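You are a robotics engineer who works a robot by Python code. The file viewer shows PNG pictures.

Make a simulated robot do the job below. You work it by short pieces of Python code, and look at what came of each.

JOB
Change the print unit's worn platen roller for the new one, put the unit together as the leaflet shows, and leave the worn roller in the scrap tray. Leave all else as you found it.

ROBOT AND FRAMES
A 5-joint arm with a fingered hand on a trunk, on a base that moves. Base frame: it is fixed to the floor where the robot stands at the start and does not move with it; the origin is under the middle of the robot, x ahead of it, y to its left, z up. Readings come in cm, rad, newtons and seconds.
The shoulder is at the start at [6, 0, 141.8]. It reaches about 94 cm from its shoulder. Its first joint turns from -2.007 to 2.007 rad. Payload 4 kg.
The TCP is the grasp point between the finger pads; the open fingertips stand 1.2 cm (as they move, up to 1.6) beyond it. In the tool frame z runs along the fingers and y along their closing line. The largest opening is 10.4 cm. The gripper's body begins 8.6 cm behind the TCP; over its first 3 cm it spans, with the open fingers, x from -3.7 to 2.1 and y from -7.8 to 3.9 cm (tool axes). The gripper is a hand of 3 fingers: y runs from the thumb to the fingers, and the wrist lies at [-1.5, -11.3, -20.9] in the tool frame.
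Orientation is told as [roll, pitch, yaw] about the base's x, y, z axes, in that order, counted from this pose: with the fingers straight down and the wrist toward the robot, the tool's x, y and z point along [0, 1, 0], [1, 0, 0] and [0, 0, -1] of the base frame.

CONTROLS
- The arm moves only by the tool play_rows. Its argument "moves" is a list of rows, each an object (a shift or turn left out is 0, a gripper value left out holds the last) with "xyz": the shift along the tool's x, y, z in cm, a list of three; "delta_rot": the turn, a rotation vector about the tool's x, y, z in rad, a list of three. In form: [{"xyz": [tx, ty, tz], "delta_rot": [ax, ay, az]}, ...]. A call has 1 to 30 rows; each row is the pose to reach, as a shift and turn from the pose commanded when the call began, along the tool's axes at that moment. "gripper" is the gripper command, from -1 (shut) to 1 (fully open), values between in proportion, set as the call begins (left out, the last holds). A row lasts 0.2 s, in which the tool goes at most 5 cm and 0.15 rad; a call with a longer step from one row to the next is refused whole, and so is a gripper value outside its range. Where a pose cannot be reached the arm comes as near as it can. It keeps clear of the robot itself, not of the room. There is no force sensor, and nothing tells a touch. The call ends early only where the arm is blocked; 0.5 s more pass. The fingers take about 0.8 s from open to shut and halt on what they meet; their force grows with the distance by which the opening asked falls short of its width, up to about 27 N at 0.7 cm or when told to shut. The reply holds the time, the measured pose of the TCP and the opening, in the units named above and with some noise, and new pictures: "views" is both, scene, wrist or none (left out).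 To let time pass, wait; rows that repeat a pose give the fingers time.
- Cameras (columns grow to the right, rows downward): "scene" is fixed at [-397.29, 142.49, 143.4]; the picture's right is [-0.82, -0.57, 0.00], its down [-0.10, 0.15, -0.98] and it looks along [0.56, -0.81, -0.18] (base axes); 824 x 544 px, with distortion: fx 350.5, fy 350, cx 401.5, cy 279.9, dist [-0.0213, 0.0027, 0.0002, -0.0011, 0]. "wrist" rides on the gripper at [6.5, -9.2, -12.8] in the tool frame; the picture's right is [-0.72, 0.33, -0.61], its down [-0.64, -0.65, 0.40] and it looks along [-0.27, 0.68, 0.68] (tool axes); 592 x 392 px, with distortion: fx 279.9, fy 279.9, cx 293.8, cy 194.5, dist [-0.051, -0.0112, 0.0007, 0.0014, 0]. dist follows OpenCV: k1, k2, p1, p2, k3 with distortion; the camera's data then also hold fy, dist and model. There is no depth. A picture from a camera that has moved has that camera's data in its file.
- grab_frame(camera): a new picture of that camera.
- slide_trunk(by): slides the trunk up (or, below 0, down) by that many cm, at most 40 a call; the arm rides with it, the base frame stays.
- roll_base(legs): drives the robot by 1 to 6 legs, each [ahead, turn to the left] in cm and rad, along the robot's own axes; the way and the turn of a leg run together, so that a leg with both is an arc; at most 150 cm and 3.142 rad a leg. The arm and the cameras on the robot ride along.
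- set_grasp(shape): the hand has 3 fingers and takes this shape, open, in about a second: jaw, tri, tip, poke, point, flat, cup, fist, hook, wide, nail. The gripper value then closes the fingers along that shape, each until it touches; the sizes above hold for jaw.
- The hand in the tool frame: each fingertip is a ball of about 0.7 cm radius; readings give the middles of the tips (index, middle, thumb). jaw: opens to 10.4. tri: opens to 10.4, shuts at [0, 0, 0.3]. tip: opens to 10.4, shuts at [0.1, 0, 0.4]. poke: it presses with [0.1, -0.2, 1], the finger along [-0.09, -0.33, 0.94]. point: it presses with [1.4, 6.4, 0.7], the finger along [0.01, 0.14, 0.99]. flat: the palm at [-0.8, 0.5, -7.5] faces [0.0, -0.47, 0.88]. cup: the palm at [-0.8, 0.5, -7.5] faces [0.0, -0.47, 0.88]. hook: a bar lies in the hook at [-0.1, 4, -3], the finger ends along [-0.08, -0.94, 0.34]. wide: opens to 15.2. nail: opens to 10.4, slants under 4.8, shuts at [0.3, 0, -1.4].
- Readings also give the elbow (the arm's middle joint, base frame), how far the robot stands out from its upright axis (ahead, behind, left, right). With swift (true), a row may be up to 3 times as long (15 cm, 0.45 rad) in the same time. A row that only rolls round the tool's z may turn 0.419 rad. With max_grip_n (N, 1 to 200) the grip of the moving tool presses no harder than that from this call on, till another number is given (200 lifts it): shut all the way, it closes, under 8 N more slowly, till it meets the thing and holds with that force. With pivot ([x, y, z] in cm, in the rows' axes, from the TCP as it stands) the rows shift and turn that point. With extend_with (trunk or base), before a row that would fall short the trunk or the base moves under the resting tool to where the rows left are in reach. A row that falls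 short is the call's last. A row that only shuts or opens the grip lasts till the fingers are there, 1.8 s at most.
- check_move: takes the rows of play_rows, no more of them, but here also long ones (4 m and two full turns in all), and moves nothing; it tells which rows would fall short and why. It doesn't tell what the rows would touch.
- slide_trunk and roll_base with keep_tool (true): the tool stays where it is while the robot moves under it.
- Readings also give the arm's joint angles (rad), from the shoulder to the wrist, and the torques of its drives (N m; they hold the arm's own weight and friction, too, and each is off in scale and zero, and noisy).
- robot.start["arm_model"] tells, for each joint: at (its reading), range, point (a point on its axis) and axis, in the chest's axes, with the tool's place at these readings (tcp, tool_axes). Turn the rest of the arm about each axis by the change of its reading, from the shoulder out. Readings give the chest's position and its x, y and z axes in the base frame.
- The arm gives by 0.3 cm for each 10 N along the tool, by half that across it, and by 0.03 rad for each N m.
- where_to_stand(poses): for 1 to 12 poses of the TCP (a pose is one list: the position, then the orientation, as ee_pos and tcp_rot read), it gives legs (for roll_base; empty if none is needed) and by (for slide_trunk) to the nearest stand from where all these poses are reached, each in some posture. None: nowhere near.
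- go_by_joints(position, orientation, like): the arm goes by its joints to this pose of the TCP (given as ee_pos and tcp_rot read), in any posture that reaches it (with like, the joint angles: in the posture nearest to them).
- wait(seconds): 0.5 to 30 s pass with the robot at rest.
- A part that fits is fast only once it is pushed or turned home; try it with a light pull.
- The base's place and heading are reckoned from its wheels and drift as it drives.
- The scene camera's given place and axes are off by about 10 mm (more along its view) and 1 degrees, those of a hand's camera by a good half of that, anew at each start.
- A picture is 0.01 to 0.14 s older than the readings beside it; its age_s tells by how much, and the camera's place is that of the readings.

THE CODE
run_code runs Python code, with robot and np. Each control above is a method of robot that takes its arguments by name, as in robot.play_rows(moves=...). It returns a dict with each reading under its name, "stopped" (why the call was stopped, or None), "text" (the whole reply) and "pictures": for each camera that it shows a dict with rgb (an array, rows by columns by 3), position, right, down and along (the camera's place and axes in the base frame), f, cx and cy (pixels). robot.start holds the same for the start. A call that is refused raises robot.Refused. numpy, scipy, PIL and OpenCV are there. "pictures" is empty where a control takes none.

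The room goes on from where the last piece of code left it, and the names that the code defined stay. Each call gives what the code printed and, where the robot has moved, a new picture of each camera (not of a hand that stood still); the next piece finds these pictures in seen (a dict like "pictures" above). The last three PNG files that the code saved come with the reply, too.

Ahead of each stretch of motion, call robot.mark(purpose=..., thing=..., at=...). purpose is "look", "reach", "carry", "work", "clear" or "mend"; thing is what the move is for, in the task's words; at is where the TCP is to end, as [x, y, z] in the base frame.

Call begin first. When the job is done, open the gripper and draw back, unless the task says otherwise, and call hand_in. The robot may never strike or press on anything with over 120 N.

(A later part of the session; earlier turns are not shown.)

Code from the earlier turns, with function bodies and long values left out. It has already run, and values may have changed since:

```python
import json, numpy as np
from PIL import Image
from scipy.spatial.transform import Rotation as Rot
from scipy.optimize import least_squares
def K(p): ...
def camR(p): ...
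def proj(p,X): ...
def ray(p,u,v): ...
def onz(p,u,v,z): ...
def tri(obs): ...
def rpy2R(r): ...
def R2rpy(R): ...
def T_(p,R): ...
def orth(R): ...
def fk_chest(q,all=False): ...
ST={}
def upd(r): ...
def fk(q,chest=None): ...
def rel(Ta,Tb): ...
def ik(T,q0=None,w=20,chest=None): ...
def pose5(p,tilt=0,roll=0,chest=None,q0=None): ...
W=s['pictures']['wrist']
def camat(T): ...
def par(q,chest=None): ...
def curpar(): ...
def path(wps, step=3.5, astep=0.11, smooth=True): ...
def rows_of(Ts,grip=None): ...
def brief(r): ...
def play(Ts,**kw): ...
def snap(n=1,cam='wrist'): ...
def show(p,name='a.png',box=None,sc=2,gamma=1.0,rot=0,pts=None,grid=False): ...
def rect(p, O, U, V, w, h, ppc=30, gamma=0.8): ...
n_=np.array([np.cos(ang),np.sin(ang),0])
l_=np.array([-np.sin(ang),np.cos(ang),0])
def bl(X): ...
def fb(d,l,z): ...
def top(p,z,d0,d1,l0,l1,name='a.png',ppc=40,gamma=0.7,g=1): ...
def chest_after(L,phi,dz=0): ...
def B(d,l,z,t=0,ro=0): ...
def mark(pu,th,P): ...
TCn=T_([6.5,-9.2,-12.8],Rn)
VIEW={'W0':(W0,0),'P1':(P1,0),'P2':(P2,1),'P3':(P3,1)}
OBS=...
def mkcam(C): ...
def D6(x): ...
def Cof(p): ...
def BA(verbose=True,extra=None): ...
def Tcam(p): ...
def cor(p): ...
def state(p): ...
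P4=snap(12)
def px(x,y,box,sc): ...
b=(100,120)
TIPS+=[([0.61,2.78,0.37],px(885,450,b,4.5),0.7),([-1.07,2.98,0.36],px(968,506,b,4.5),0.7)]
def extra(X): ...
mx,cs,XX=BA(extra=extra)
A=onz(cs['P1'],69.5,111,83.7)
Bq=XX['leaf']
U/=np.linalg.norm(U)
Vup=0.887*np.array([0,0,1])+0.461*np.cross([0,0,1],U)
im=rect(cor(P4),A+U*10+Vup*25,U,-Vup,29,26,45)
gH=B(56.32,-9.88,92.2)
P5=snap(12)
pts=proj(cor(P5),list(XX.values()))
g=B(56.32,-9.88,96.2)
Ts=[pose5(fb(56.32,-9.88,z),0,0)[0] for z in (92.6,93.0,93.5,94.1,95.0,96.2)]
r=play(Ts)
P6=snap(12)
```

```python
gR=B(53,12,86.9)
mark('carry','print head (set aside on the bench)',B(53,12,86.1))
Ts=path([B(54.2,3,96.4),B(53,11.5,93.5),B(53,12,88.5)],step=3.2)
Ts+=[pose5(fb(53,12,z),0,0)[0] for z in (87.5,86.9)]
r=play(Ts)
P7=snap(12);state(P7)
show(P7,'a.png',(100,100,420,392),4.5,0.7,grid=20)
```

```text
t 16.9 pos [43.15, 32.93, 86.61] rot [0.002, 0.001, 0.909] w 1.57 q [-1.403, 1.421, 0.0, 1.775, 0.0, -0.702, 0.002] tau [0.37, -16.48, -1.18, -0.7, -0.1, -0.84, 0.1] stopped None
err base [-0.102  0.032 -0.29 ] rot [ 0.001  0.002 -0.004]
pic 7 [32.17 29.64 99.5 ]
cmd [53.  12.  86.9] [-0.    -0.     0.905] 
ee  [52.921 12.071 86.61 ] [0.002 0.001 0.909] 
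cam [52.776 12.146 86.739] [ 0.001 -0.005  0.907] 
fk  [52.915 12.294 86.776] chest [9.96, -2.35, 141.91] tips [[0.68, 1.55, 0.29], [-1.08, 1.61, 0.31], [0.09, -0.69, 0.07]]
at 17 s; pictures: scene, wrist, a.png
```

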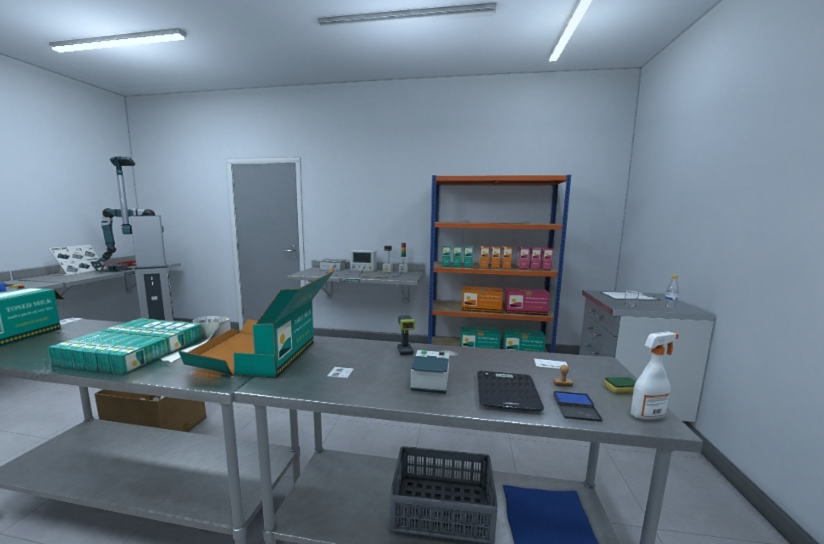

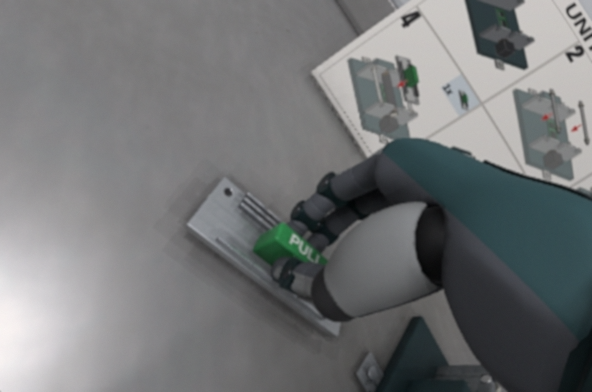

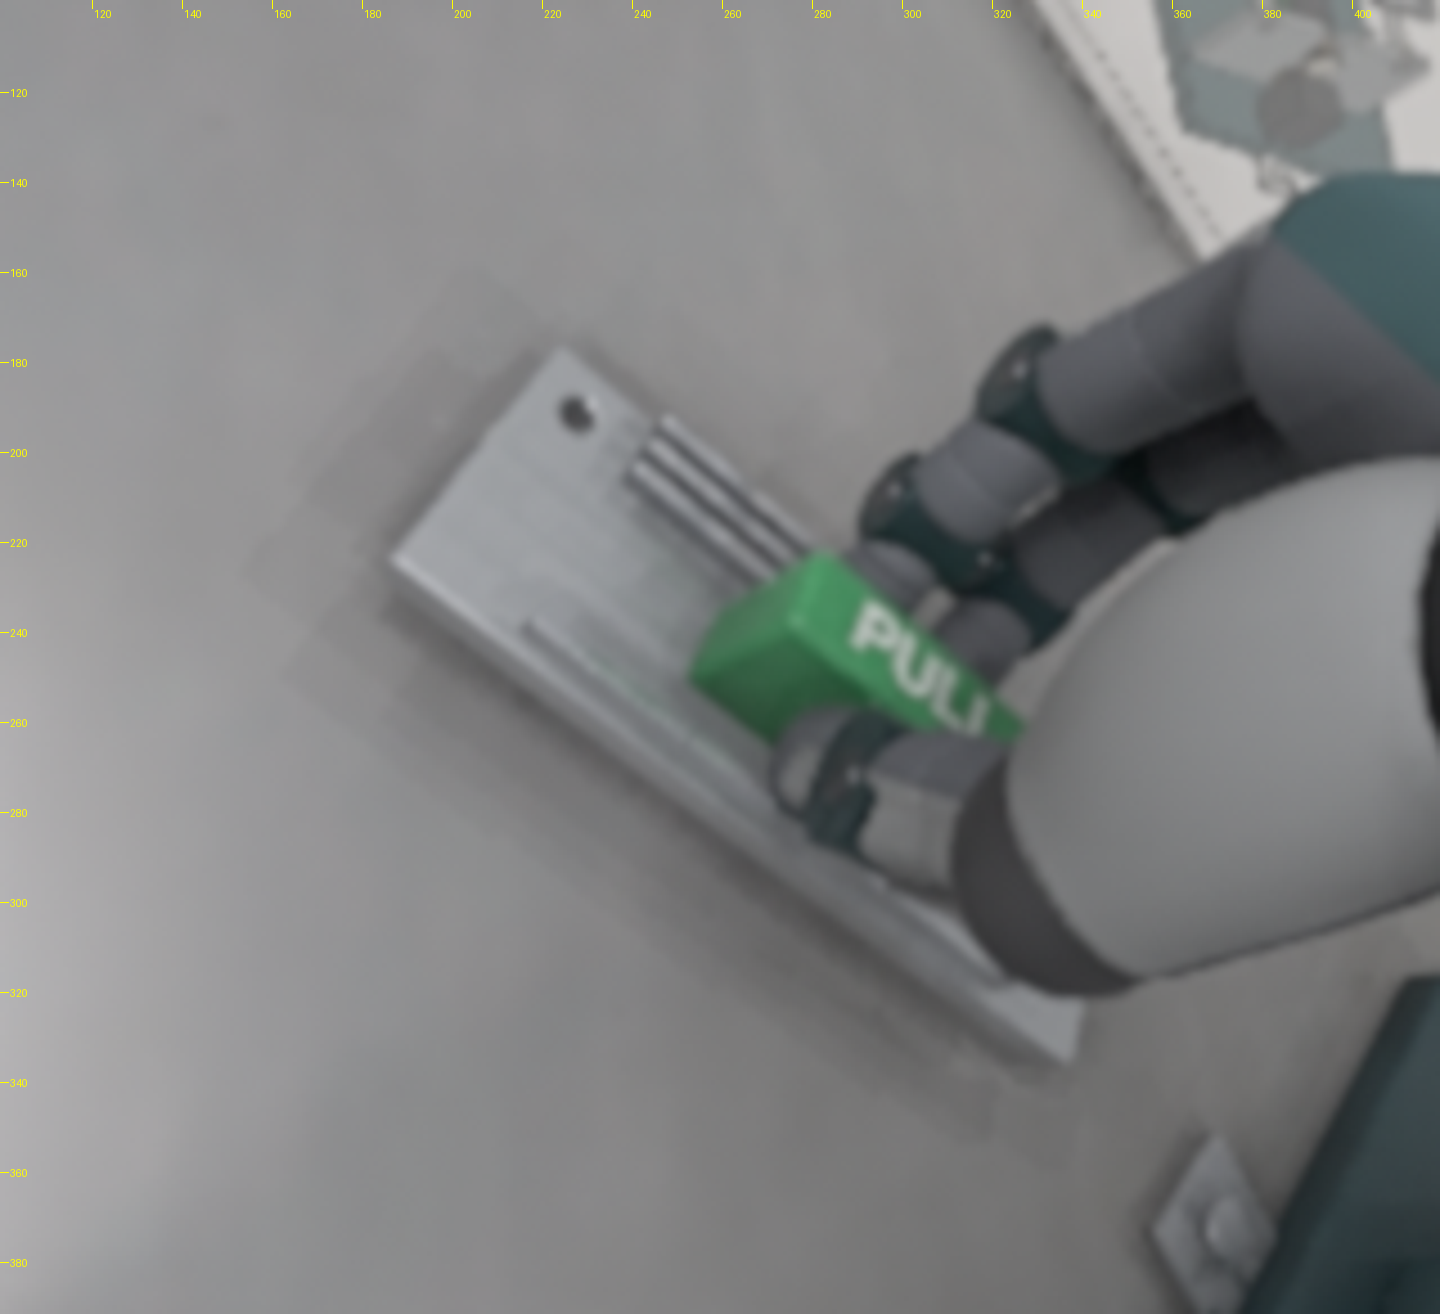

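```python
Ts=[pose5(fb(53,12,z),0,0)[0] for z in (86.5,86.2)]
r=play(Ts)
P8=snap(12);state(P8)
show(P8,'a.png',(100,100,420,392),4.5,0.7,grid=20)
```

```text
t 17.8 pos [42.91, 32.91, 86.02] rot [0.002, -0.001, 0.909] w 1.58 q [-1.403, 1.438, 0.0, 1.759, 0.0, -0.703, 0.003] tau [0.2, -14.76, -0.71, -0.41, -0.09, -0.34, 0.11] stopped None
err base [-0.342  0.012 -0.18 ] rot [-0.001  0.002 -0.004]
pic 8 [32.07 29.58 98.95]
cmd [53.  12.  86.2] [-0.    -0.     0.905] 
ee  [52.694 12.152 86.02 ] [ 0.002 -0.001  0.909] 
cam [52.667 12.159 86.192] [ 0.003 -0.006  0.907] 
fk  [52.868 12.271 86.205] chest [9.94, -2.38, 141.92] tips [[0.68, 1.55, 0.29], [-1.08, 1.61, 0.31], [0.09, -0.69, 0.07]]
at 18 s; pictures: scene, wrist, a.png
```

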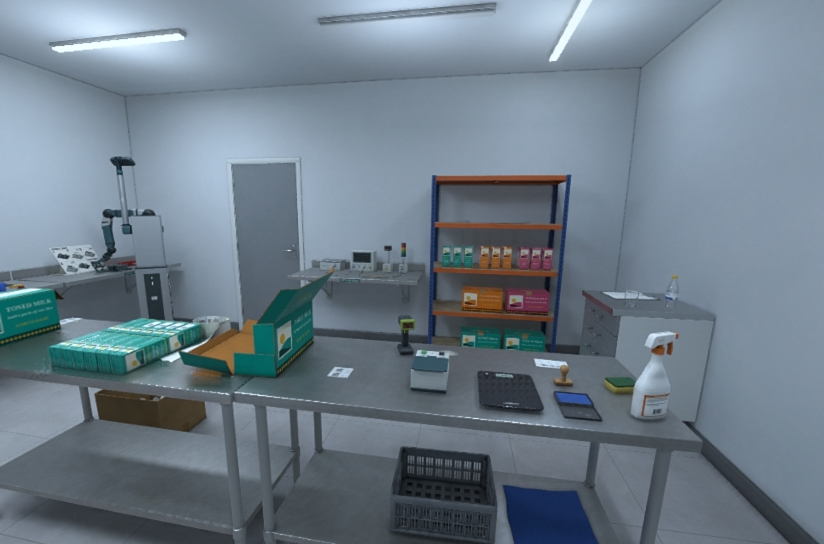

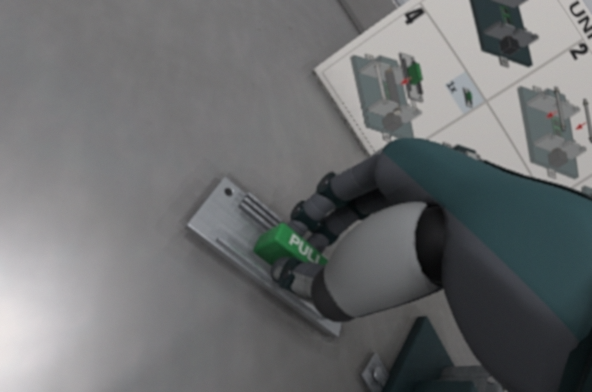

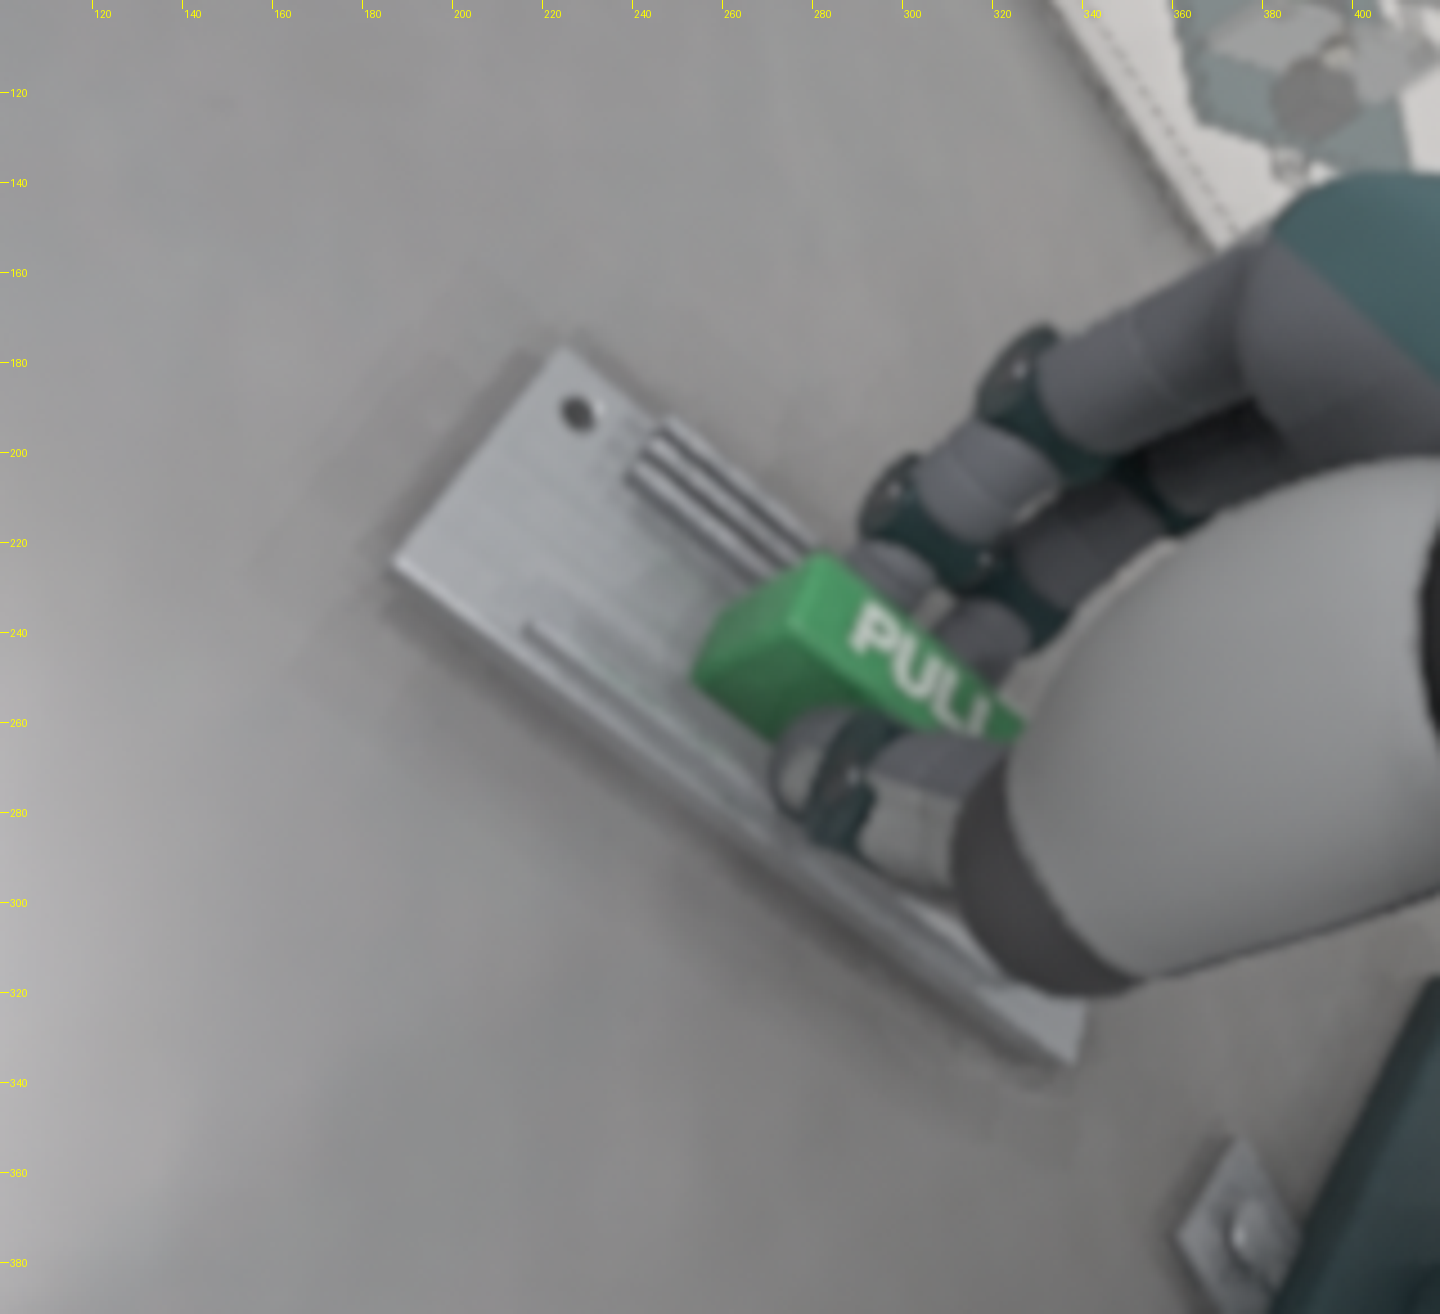

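```python
REST_CMD=ST['cmd'].copy()
def onl(p,u,v,l):
    d=ray(p,u,v);o=np.array(p['position']);return o+d*(l-o@l_)/(d@l_)
def ond(p,u,v,dd):
    d=ray(p,u,v);o=np.array(p['position']);return o+d*(dd-o@n_)/(d@n_)
c6=cor(P6)
for z in (88.5,89,89.5): print(z,bl(onz(c6,183.9,237.3,z)),bl(onz(c6,285.7,312.2,z)))
mark('clear','print head',B(53,12,92))
r=play([ST['cmd']],gripper=-0.2)
P9=snap(12);state(P9)
g=B(55.5,-9.9,95.5)
mark('reach','worn platen roller',g)
r=play(path([B(53,12,91.5),B(53.8,6,96),g],step=3.2))
P10=snap(12);state(P10)
show(P9,'a.png',(100,100,420,392),3,0.7,grid=20)
show(P10,'b.png',(100,130,370,392),5.5,0.7,grid=20,pts=proj(cor(P10),list(XX.values())))
```

```text
88.5 [56.677 -4.774 88.5  ] [ 56.551 -15.341  88.5  ]
89 [56.449 -4.725 89.   ] [ 56.327 -15.035  89.   ]
89.5 [56.222 -4.677 89.5  ] [ 56.103 -14.728  89.5  ]
t 19.0 pos [42.96, 32.96, 85.98] rot [0.002, 0.001, 0.909] w 4.26 q [-1.403, 1.442, 0.0, 1.756, 0.0, -0.702, 0.003] tau [0.31, -16.22, -1.08, -0.83, -0.13, -0.62, 0.07] stopped None
err base [-0.292  0.062 -0.22 ] rot [ 0.001  0.002 -0.004]
pic 9 [32.07 29.69 98.82]
cmd [53.  12.  86.2] [-0.    -0.     0.905] 
ee  [52.76  12.177 85.98 ] [0.002 0.001 0.909] 
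cam [52.695 12.231 86.05 ] [ 0.002 -0.004  0.906] 
fk  [52.806 12.245 86.034] chest [9.94, -2.37, 141.91] tips [[0.6, 2.87, 0.43], [-1.18, 2.76, 0.44], [-0.01, -2.92, 0.27]]
t 21.4 pos [54.36, 14.18, 95.15] rot [0.003, -0.001, 0.418] w 4.26 q [-0.918, 1.166, 0.0, 2.089, 0.0, -0.761, 0.009] tau [0.95, -14.48, -0.81, 0.11, -0.13, -0.71, 0.02] stopped None
err base [-0.248  0.173 -0.35 ] rot [-0.001  0.003  0.002]
pic 10 [ 43.18  16.21 108.07]
cmd [55.5 -9.9 95.5] [-0.   -0.    0.42] 
ee  [55.346 -9.639 95.15 ] [ 0.003 -0.001  0.418] 
cam [55.231 -9.687 95.298] [ 0.004 -0.006  0.418] 
fk  [55.478 -9.548 95.299] chest [9.93, -2.34, 141.91] tips [[0.62, 2.78, 0.41], [-1.18, 2.76, 0.44], [-0.01, -2.92, 0.27]]
at 21 s; pictures: scene, wrist, a.png, b.png
```

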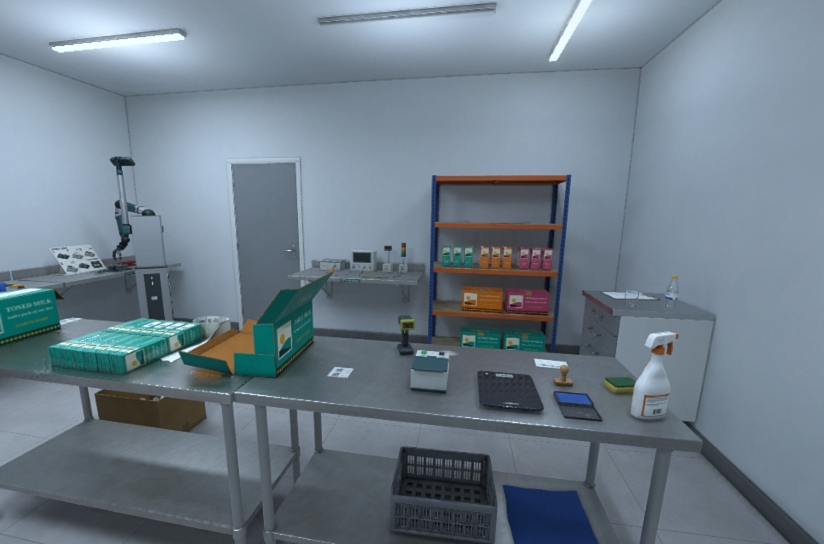

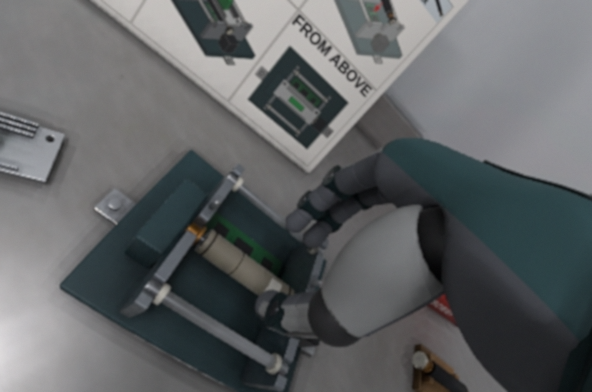

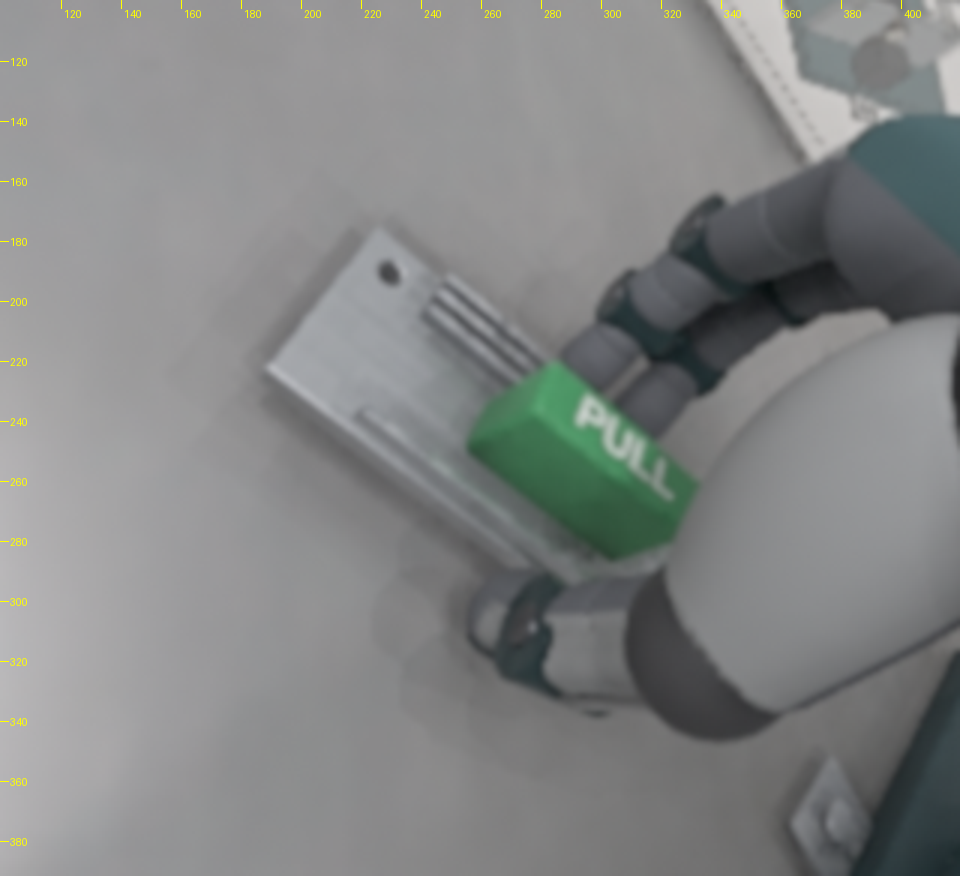

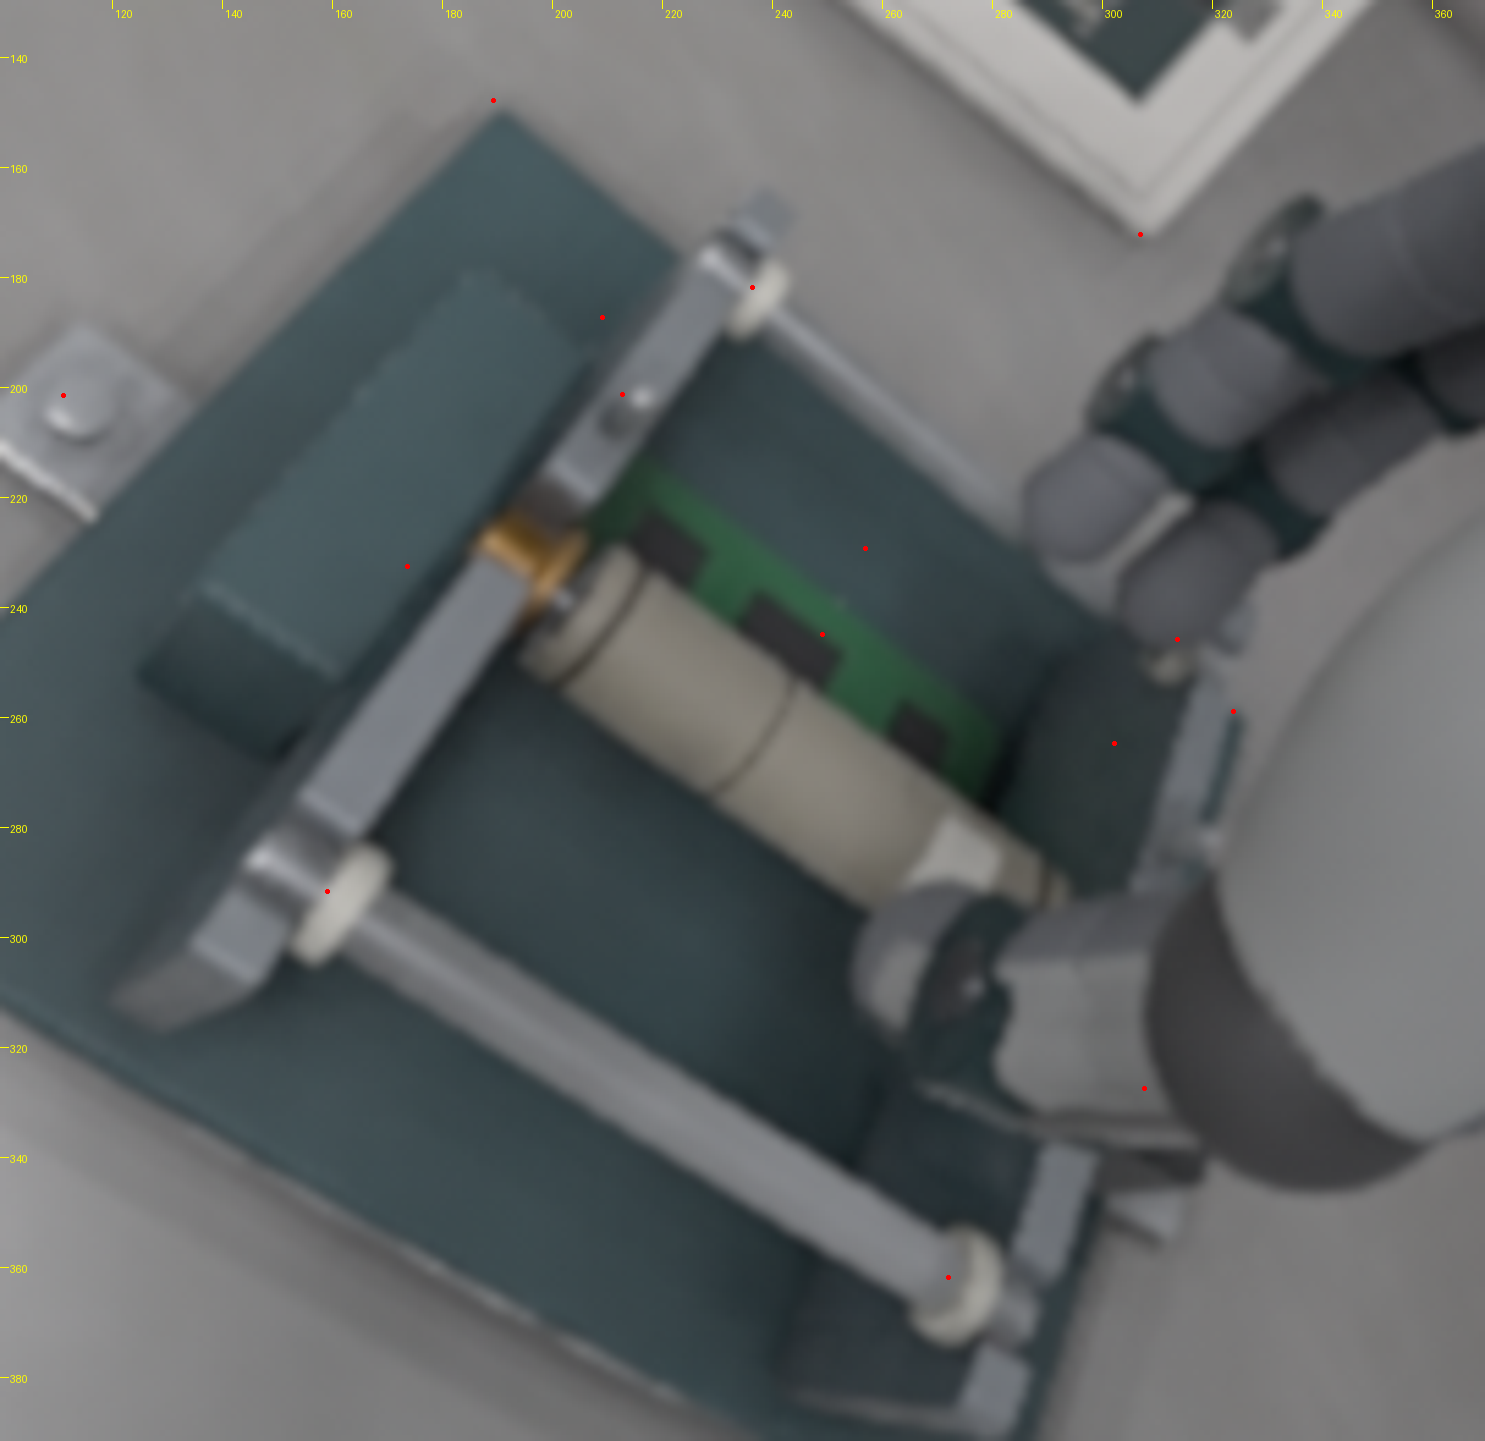

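```python
import inspect
def BA(verbose=True,extra=None,sp=0.1,sr=0.003):
    names=[k for k in OBS if len(OBS[k])>1];vs=list(VIEW)
    X0=np.array([XX[k] if k in XX else tri([(cor(VIEW[v][0]),*uv) for v,uv in OBS[k].items()])[0] for k in names])
    C0={v:Cof(VIEW[v][0]) for v in vs}
    Kd=W['dist']
    def pj(C,X):
        Xc=(np.atleast_2d(X)-C[:3,3])@C[:3,:3];x=Xc[:,0]/Xc[:,2];y=Xc[:,1]/Xc[:,2];r2=x*x+y*y;f=1+Kd[0]*r2+Kd[1]*r2*r2
        return np.c_[279.9*(x*f+2*Kd[2]*x*y+Kd[3]*(r2+2*x*x))+293.8,279.9*(y*f+Kd[2]*(r2+2*y*y)+2*Kd[3]*x*y)+194.5]
    def cams(x):
        Dm=D6(x[:6]);Db=T_([x[6],x[7],0],Rot.from_euler('z',x[8]).as_matrix());out={}
        for i,v in enumerate(vs):
            C=C0[v]@np.linalg.inv(TCn)@D6(x[9+6*i:15+6*i])@TCn@Dm
            out[v]=C if VIEW[v][1] else Db@C
        return out
    o=9+6*len(vs)
    idx={v:[i for i,k in enumerate(names) if v in OBS[k]] for v in vs};uvs={v:np.array([OBS[names[i]][v] for i in idx[v]]) for v in vs}
    tp=np.array([t[0] for t in TIPS]);tu=np.array([t[1] for t in TIPS]);tsg=np.array([t[2] for t in TIPS])
    def f(x):
        cs=cams(x);X=x[o:].reshape(-1,3);R=[]
        for v in vs: R+=list(((pj(cs[v],X[idx[v]])-uvs[v])/0.5).ravel())
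        R+=list(((pj(TCn@D6(x[:6]),tp)-tu)/tsg[:,None]).ravel())
        R+=list(x[:3]/0.5)+list(x[3:6]/0.01)+list(x[6:8]/0.3)+[x[8]/0.006]
        for i in range(len(vs)): R+=list(x[9+6*i:12+6*i]/sp)+list(x[12+6*i:15+6*i]/sr)
        if extra: R+=extra(dict(zip(names,X)))
        return np.array(R)
    r=least_squares(f,np.r_[np.zeros(o),X0.ravel()]);x=r.x
    sd=np.sqrt(np.diag(np.linalg.inv(r.jac.T@r.jac)))
    cs={v:dict(mkcam(C),rgb=VIEW[v][0]['rgb']) for v,C in cams(x).items()};X=dict(zip(names,x[o:].reshape(-1,3)))
    if verbose:
        print('mount',x[:6],'sd',sd[:6],'base',x[6:9],'cost',r.cost)
        for i,v in enumerate(vs): print(v,x[9+6*i:15+6*i],'tcp',bl((Cof(cs[v])@np.linalg.inv(TCn@D6(x[:6])))[:3,3]))
        for i,k in enumerate(names): print(k,bl(X[k]),'sd',sd[o+3*i:o+3*i+3].round(2),'maxres',np.abs([(proj(cs[v],X[k])[0]-uv) for v,uv in OBS[k].items()]).max().round(1))
    return x[:6],cs,X
VIEW['P5']=(P5,1);VIEW['P6']=(P6,1);VIEW['P10']=(P10,1)
b=(100,100)
for k,(x,y) in {'bBL':(449,153),'screwL':(67,411),'colFL':(312,881),'colBL':(697,316),'colFR':(891,1243),'leaf':(1007,292),'pFL':(390,567),'pBL':(566,341)}.items(): OBS[k]['P5']=px(x,y,b,4.5)
for k,(x,y) in {'bBL':(372,243),'colFL':(210,921),'colFR':(727,1233),'leaf':(914,346),'gear':(1411,1199)}.items(): OBS[k]['P6']=px(x,y,b,4.5)
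b=(100,130)
for k,(x,y) in {'bBL':(505,108),'screwL':(80,403),'colFL':(342,904),'colBL':(758,299),'colFR':(957,1285),'leaf':(1149,239),'pinL':(638,402)}.items(): OBS[k]['P10']=px(x,y,b,5.5)
OBS['wFL']={'P3':px(192,921,(20,40),4.5),'P4':px(85,878,(100,120),4.5),'P5':px(168,918,(100,100),4.5),'P6':px(80,960,(100,100),4.5),'P10':px(189,943,b,5.5)}
OBS['wFLi']={'P3':px(240,945,(20,40),4.5),'P4':px(138,910,(100,120),4.5),'P5':px(227,960,(100,100),4.5),'P6':px(136,990,(100,100),4.5),'P10':px(254,985,b,5.5)}
OBS['cov']={'P3':px(200,692,(20,40),4.5),'P4':px(95,578,(100,120),4.5),'P5':px(172,568,(100,100),4.5),'P6':px(100,655,(100,100),4.5),'P10':px(202,588,b,5.5)}
mx,cs,XX=BA(extra=extra)
c=cs['P10'];zw=XX['wFL'][2]
for nm,(x,y) in {'slotF_o':(470,555),'slotF_i':(525,592),'slotB_o':(546,466),'slotB_i':(598,502),'wall_o':(298,797),'wall_i':(357,838)}.items(): print(nm,bl(onz(c,*px(x,y,b,5.5),zw)))
top(c,zw,48,64,-18,-2,'a.png',ppc=70)
top(cs['P6'],88.7,48,64,-18,-2,'b.png',ppc=70)
```

```text
mount [-0.106 -0.562 -0.1   -0.003  0.005 -0.004] sd [0.079 0.106 0.16  0.005 0.004 0.003] base [ 0.041 -0.027  0.   ] cost 48.01247527097139
W0 [ 0.017 -0.002 -0.018 -0.001  0.     0.001] tcp [ 22.359 -25.394  95.571]
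P1 [-0.022 -0.011  0.032  0.001 -0.001 -0.002] tcp [ 52.709  -0.041 111.854]
P2 [-0.016  0.032 -0.047  0.     0.002  0.003] tcp [ 54.362 -31.397 111.92 ]
P3 [-0.094  0.061  0.095 -0.001 -0.001 -0.   ] tcp [ 52.9   -16.187 101.074]
P4 [-0.059  0.016 -0.087 -0.001 -0.001  0.001] tcp [56.208 -9.766 96.065]
P5 [ 0.049 -0.079  0.005  0.001 -0.    -0.002] tcp [56.025 -9.649 92.064]
P6 [ 0.02  -0.051  0.061  0.002  0.001  0.   ] tcp [56.17  -9.848 95.896]
P10 [ 0.122  0.059 -0.044  0.001  0.    -0.001] tcp [55.291 -9.567 95.344]
bBL [65.366  0.128 84.548] sd [0.2  0.1  0.25] maxres 0.4
bBR [ 65.432 -19.706  84.55 ] sd [0.24 0.1  0.25] maxres 0.3
bFR [ 49.429 -19.805  84.55 ] sd [0.17 0.11 0.25] maxres 0.1
screwL [56.378  1.417 83.93 ] sd [0.16 0.1  0.29] maxres 0.8
tabFL [55.203  2.406 83.633] sd [0.16 0.11 0.3 ] maxres 0.0
pFL [54.542 -3.702 90.178] sd [0.15 0.07 0.22] maxres 0.4
pBL [59.103 -3.657 90.187] sd [0.17 0.07 0.22] maxres 0.5
pFR [ 54.576 -16.124  90.164] sd [0.18 0.09 0.23] maxres 0.5
colFL [51.244 -5.258 89.374] sd [0.14 0.07 0.23] maxres 0.5
colBL [61.818 -5.156 89.499] sd [0.19 0.07 0.22] maxres 0.8
gBL [56.876 -7.708 93.039] sd [0.17 0.06 0.21] maxres 0.4
gFL [55.548 -7.743 93.053] sd [0.16 0.06 0.21] maxres 1.0
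leaf [ 76.182 -13.13   83.844] sd [0.27 0.12 0.24] maxres 0.5
trayB [ 73.375 -52.915  83.839] sd [0.43 0.27 0.25] maxres 0.5
trayT [ 73.523 -53.176  87.497] sd [0.43 0.27 0.26] maxres 0.4
scrap [ 71.812 -43.443  85.889] sd [0.37 0.21 0.25] maxres 0.3
gear [ 61.375 -37.672  85.859] sd [0.26 0.17 0.21] maxres 0.2
rend [ 61.421 -49.537  85.887] sd [0.33 0.23 0.22] maxres 0.3
gBR [ 56.906 -11.996  93.024] sd [0.18 0.07 0.21] maxres 0.3
colFR [ 51.288 -14.589  89.361] sd [0.16 0.09 0.23] maxres 0.3
colBR [ 61.865 -14.612  89.507] sd [0.22 0.08 0.23] maxres 0.3
pinL [57.996 -4.458 90.75 ] sd [0.18 0.07 0.26] maxres 0.5
wFL [50.001 -4.152 89.821] sd [0.13 0.07 0.27] maxres 0.4
wFLi [50.022 -4.946 89.675] sd [0.14 0.07 0.27] maxres 0.3
cov [53.557 -1.777 88.54 ] sd [0.15 0.08 0.29] maxres 0.8
slotF_o [55.331 -4.017 89.821]
slotF_i [55.37  -4.842 89.821]
slotB_o [56.977 -4.092 89.821]
slotB_i [57.023 -4.925 89.821]
wall_o [51.805 -4.13  89.821]
wall_i [51.792 -4.923 89.821]
at 21 s; pictures: a.png, b.png
```

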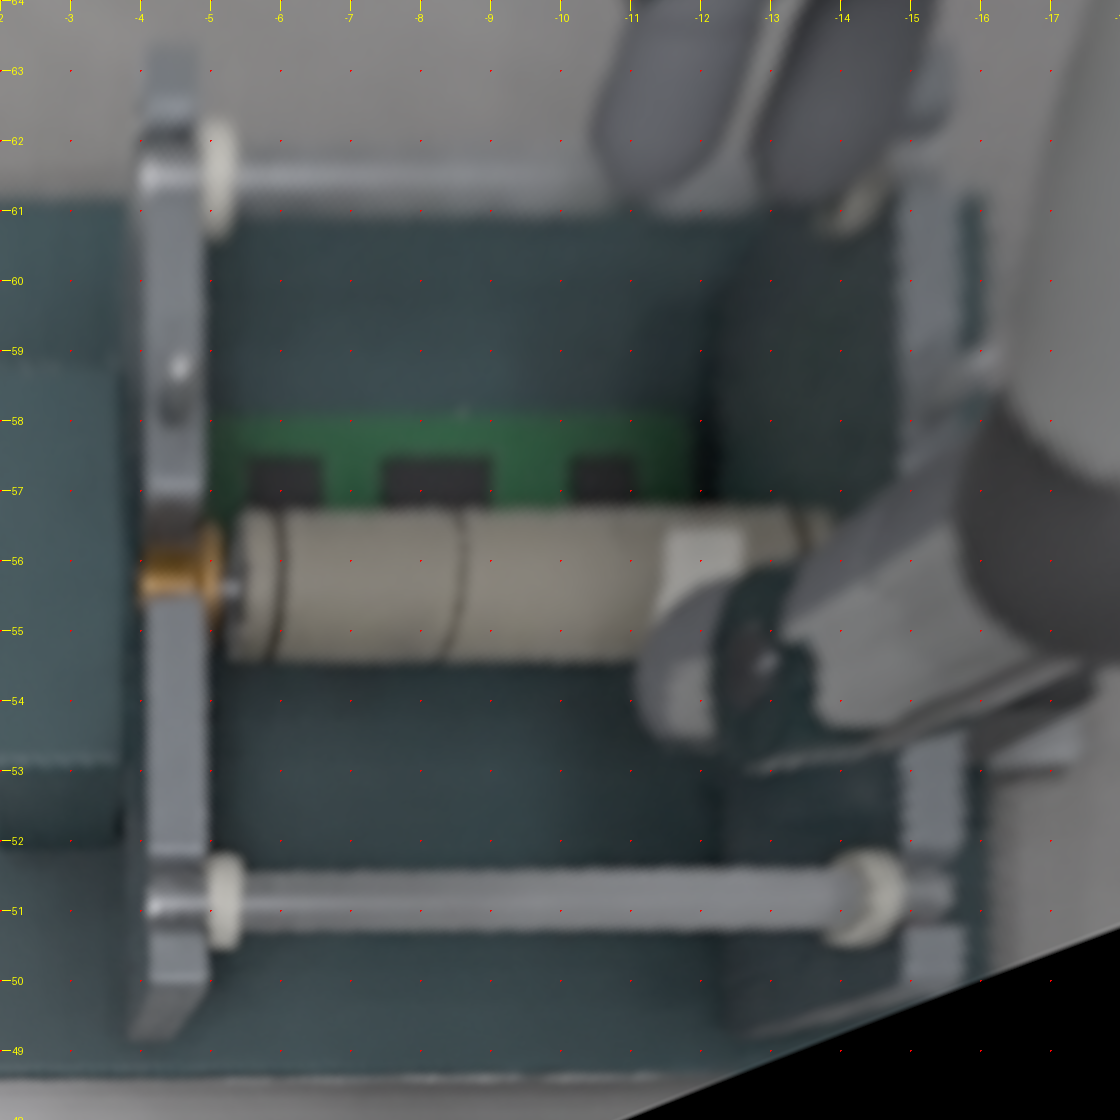

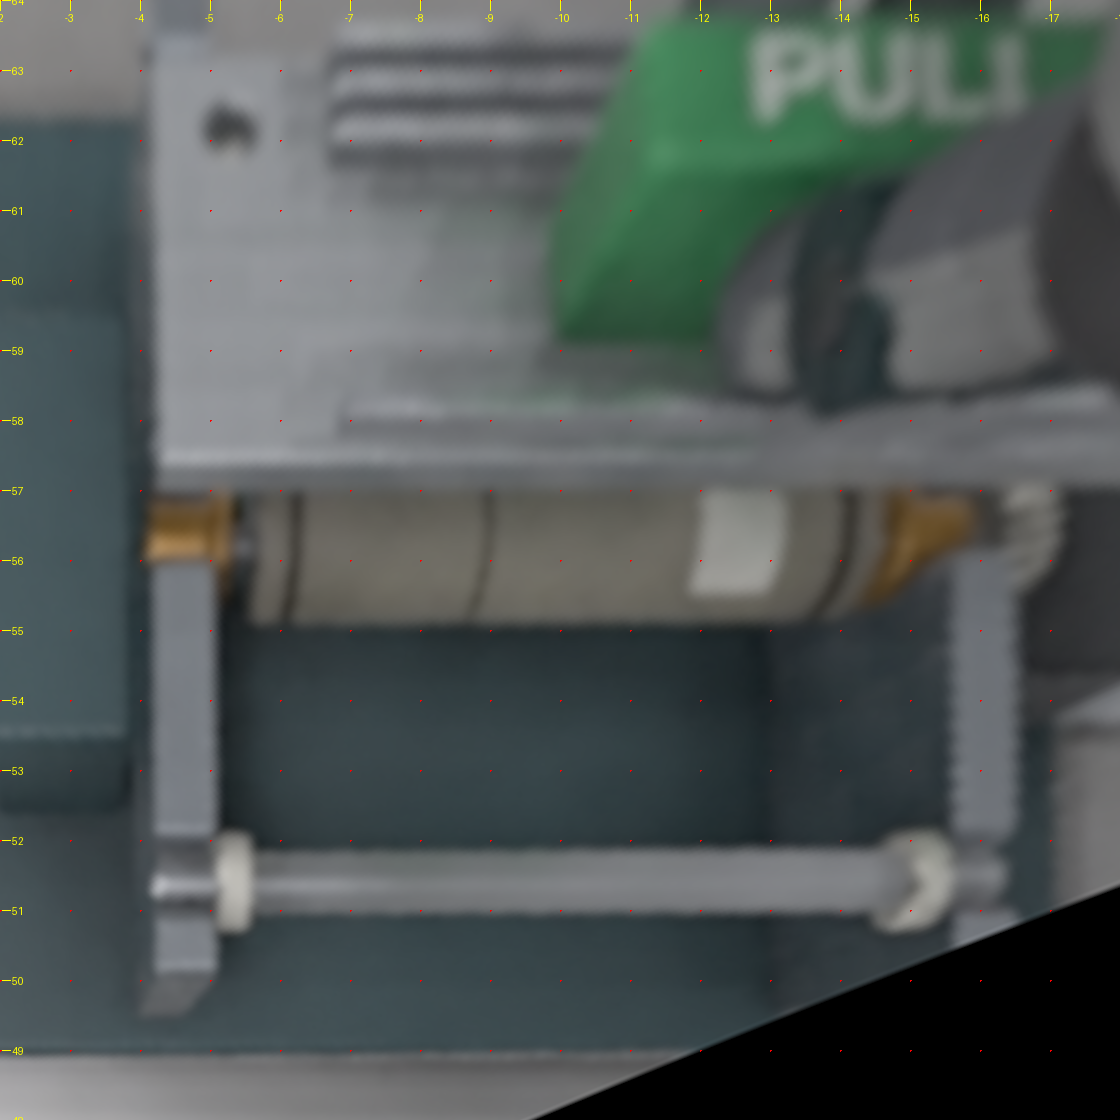

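```python
gW=B(56.25,-10.05,88.9)
mark('reach','worn platen roller',gW)
r=play(path([B(56.25,-10.05,92.5),gW],step=1.7),gripper=-0.36)
P11=snap(12);state(P11)
show(P11,'a.png',(130,110,400,372),5.5,0.7,grid=20,pts=np.vstack([proj(cor(P11),list(XX.values())),proj(mkcam(TCn@D6(mx)),r['fingertips'])]))
```

```text
t 22.6 pos [55.4, 14.38, 88.4] rot [0.002, 0.002, 0.416] w 3.12 q [-0.915, 1.365, 0.0, 1.901, 0.0, -0.768, 0.003] tau [-0.04, -15.52, -0.99, -0.2, -0.14, -0.81, 0.14] stopped None
err base [ 0.047  0.199 -0.5  ] rot [ 0.002  0.002 -0.   ]
pic 11 [ 44.14  16.54 101.48]
cmd [ 56.25 -10.05  88.9 ] [-0.    -0.     0.416] 
ee  [56.375 -9.889 88.4  ] [0.002 0.002 0.416] 
cam [56.168 -9.809 88.667] [ 0.004 -0.001  0.416] 
fk  [56.354 -9.743 88.6  ] chest [9.98, -2.36, 141.91] tips [[0.53, 2.41, 0.33], [-1.09, 2.4, 0.41], [0.01, -2.39, 0.28]]
at 23 s; pictures: scene, wrist, a.png
```

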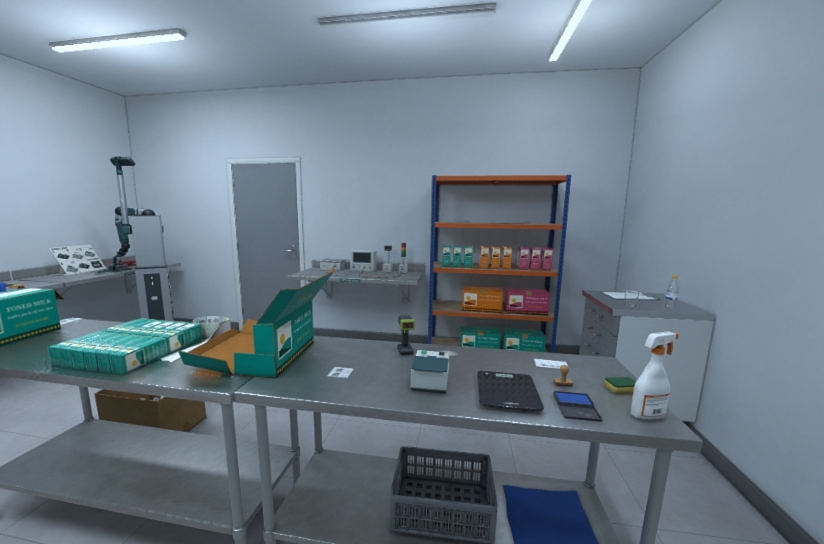

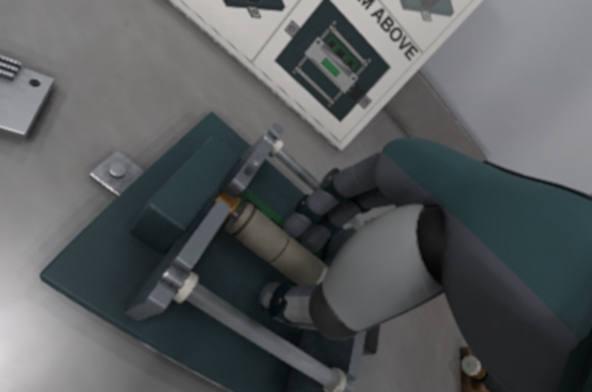

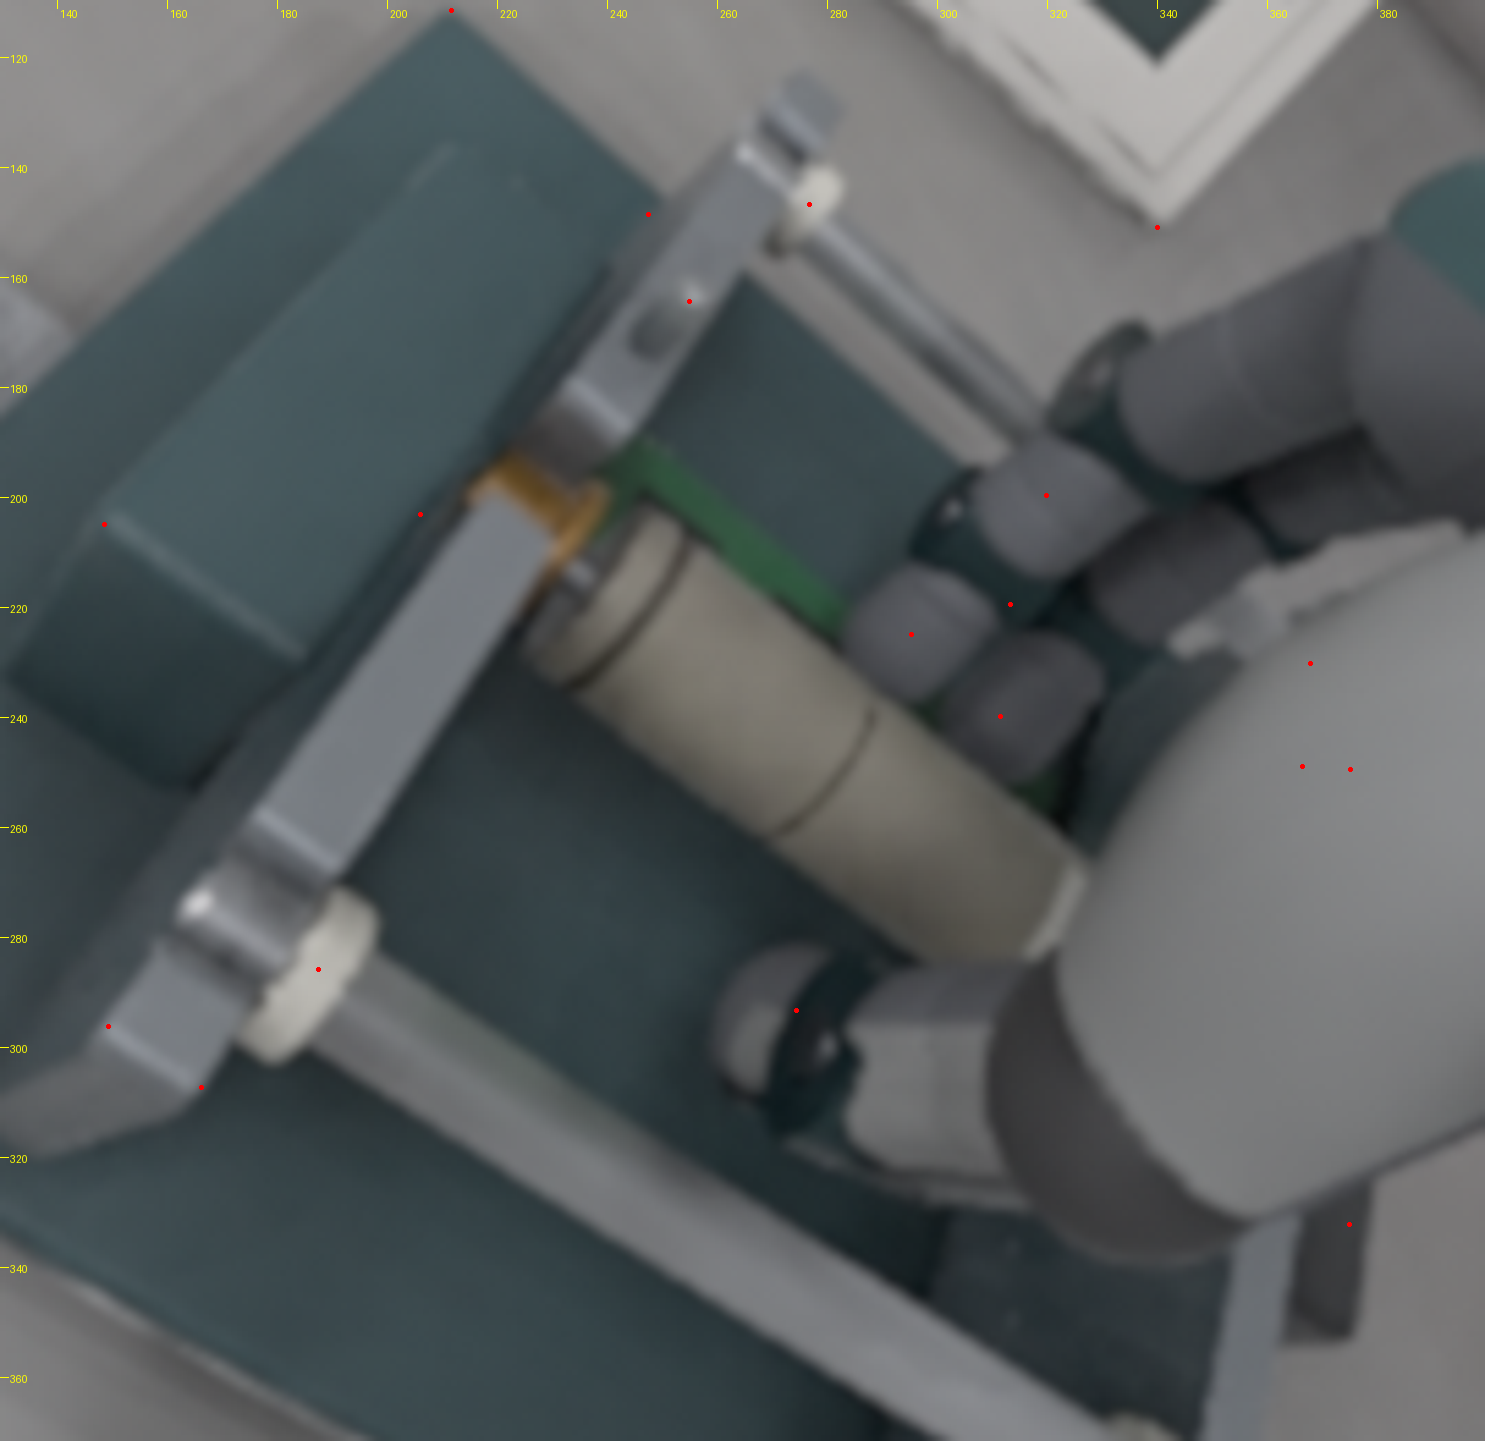

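```python
r=play([ST['cmd']],gripper=-1)
P12=snap(12);state(P12)
show(P12,'a.png',(130,110,400,372),5.5,0.7,grid=20,pts=np.vstack([proj(cor(P12),list(XX.values())),proj(mkcam(TCn@D6(mx)),r['fingertips'])]))
```

```text
t 23.7 pos [55.4, 14.4, 88.4] rot [0.002, 0.002, 0.416] w 1.67 q [-0.915, 1.365, 0.0, 1.901, 0.0, -0.768, 0.003] tau [0.2, -14.91, -0.49, 0.69, -0.12, -0.56, 0.11] stopped None
err base [ 0.047  0.219 -0.5  ] rot [ 0.002  0.002 -0.   ]
pic 12 [ 44.12  16.56 101.47]
cmd [ 56.25 -10.05  88.9 ] [-0.    -0.     0.416] 
ee  [56.383 -9.871 88.4  ] [0.002 0.002 0.416] 
cam [56.171 -9.779 88.665] [ 0.004 -0.002  0.417] 
fk  [56.354 -9.743 88.59 ] chest [9.98, -2.36, 141.9] tips [[0.68, 1.52, 0.28], [-1.19, 1.56, 0.43], [-0.02, -1.28, 0.2]]
at 24 s; pictures: scene, wrist, a.png
```

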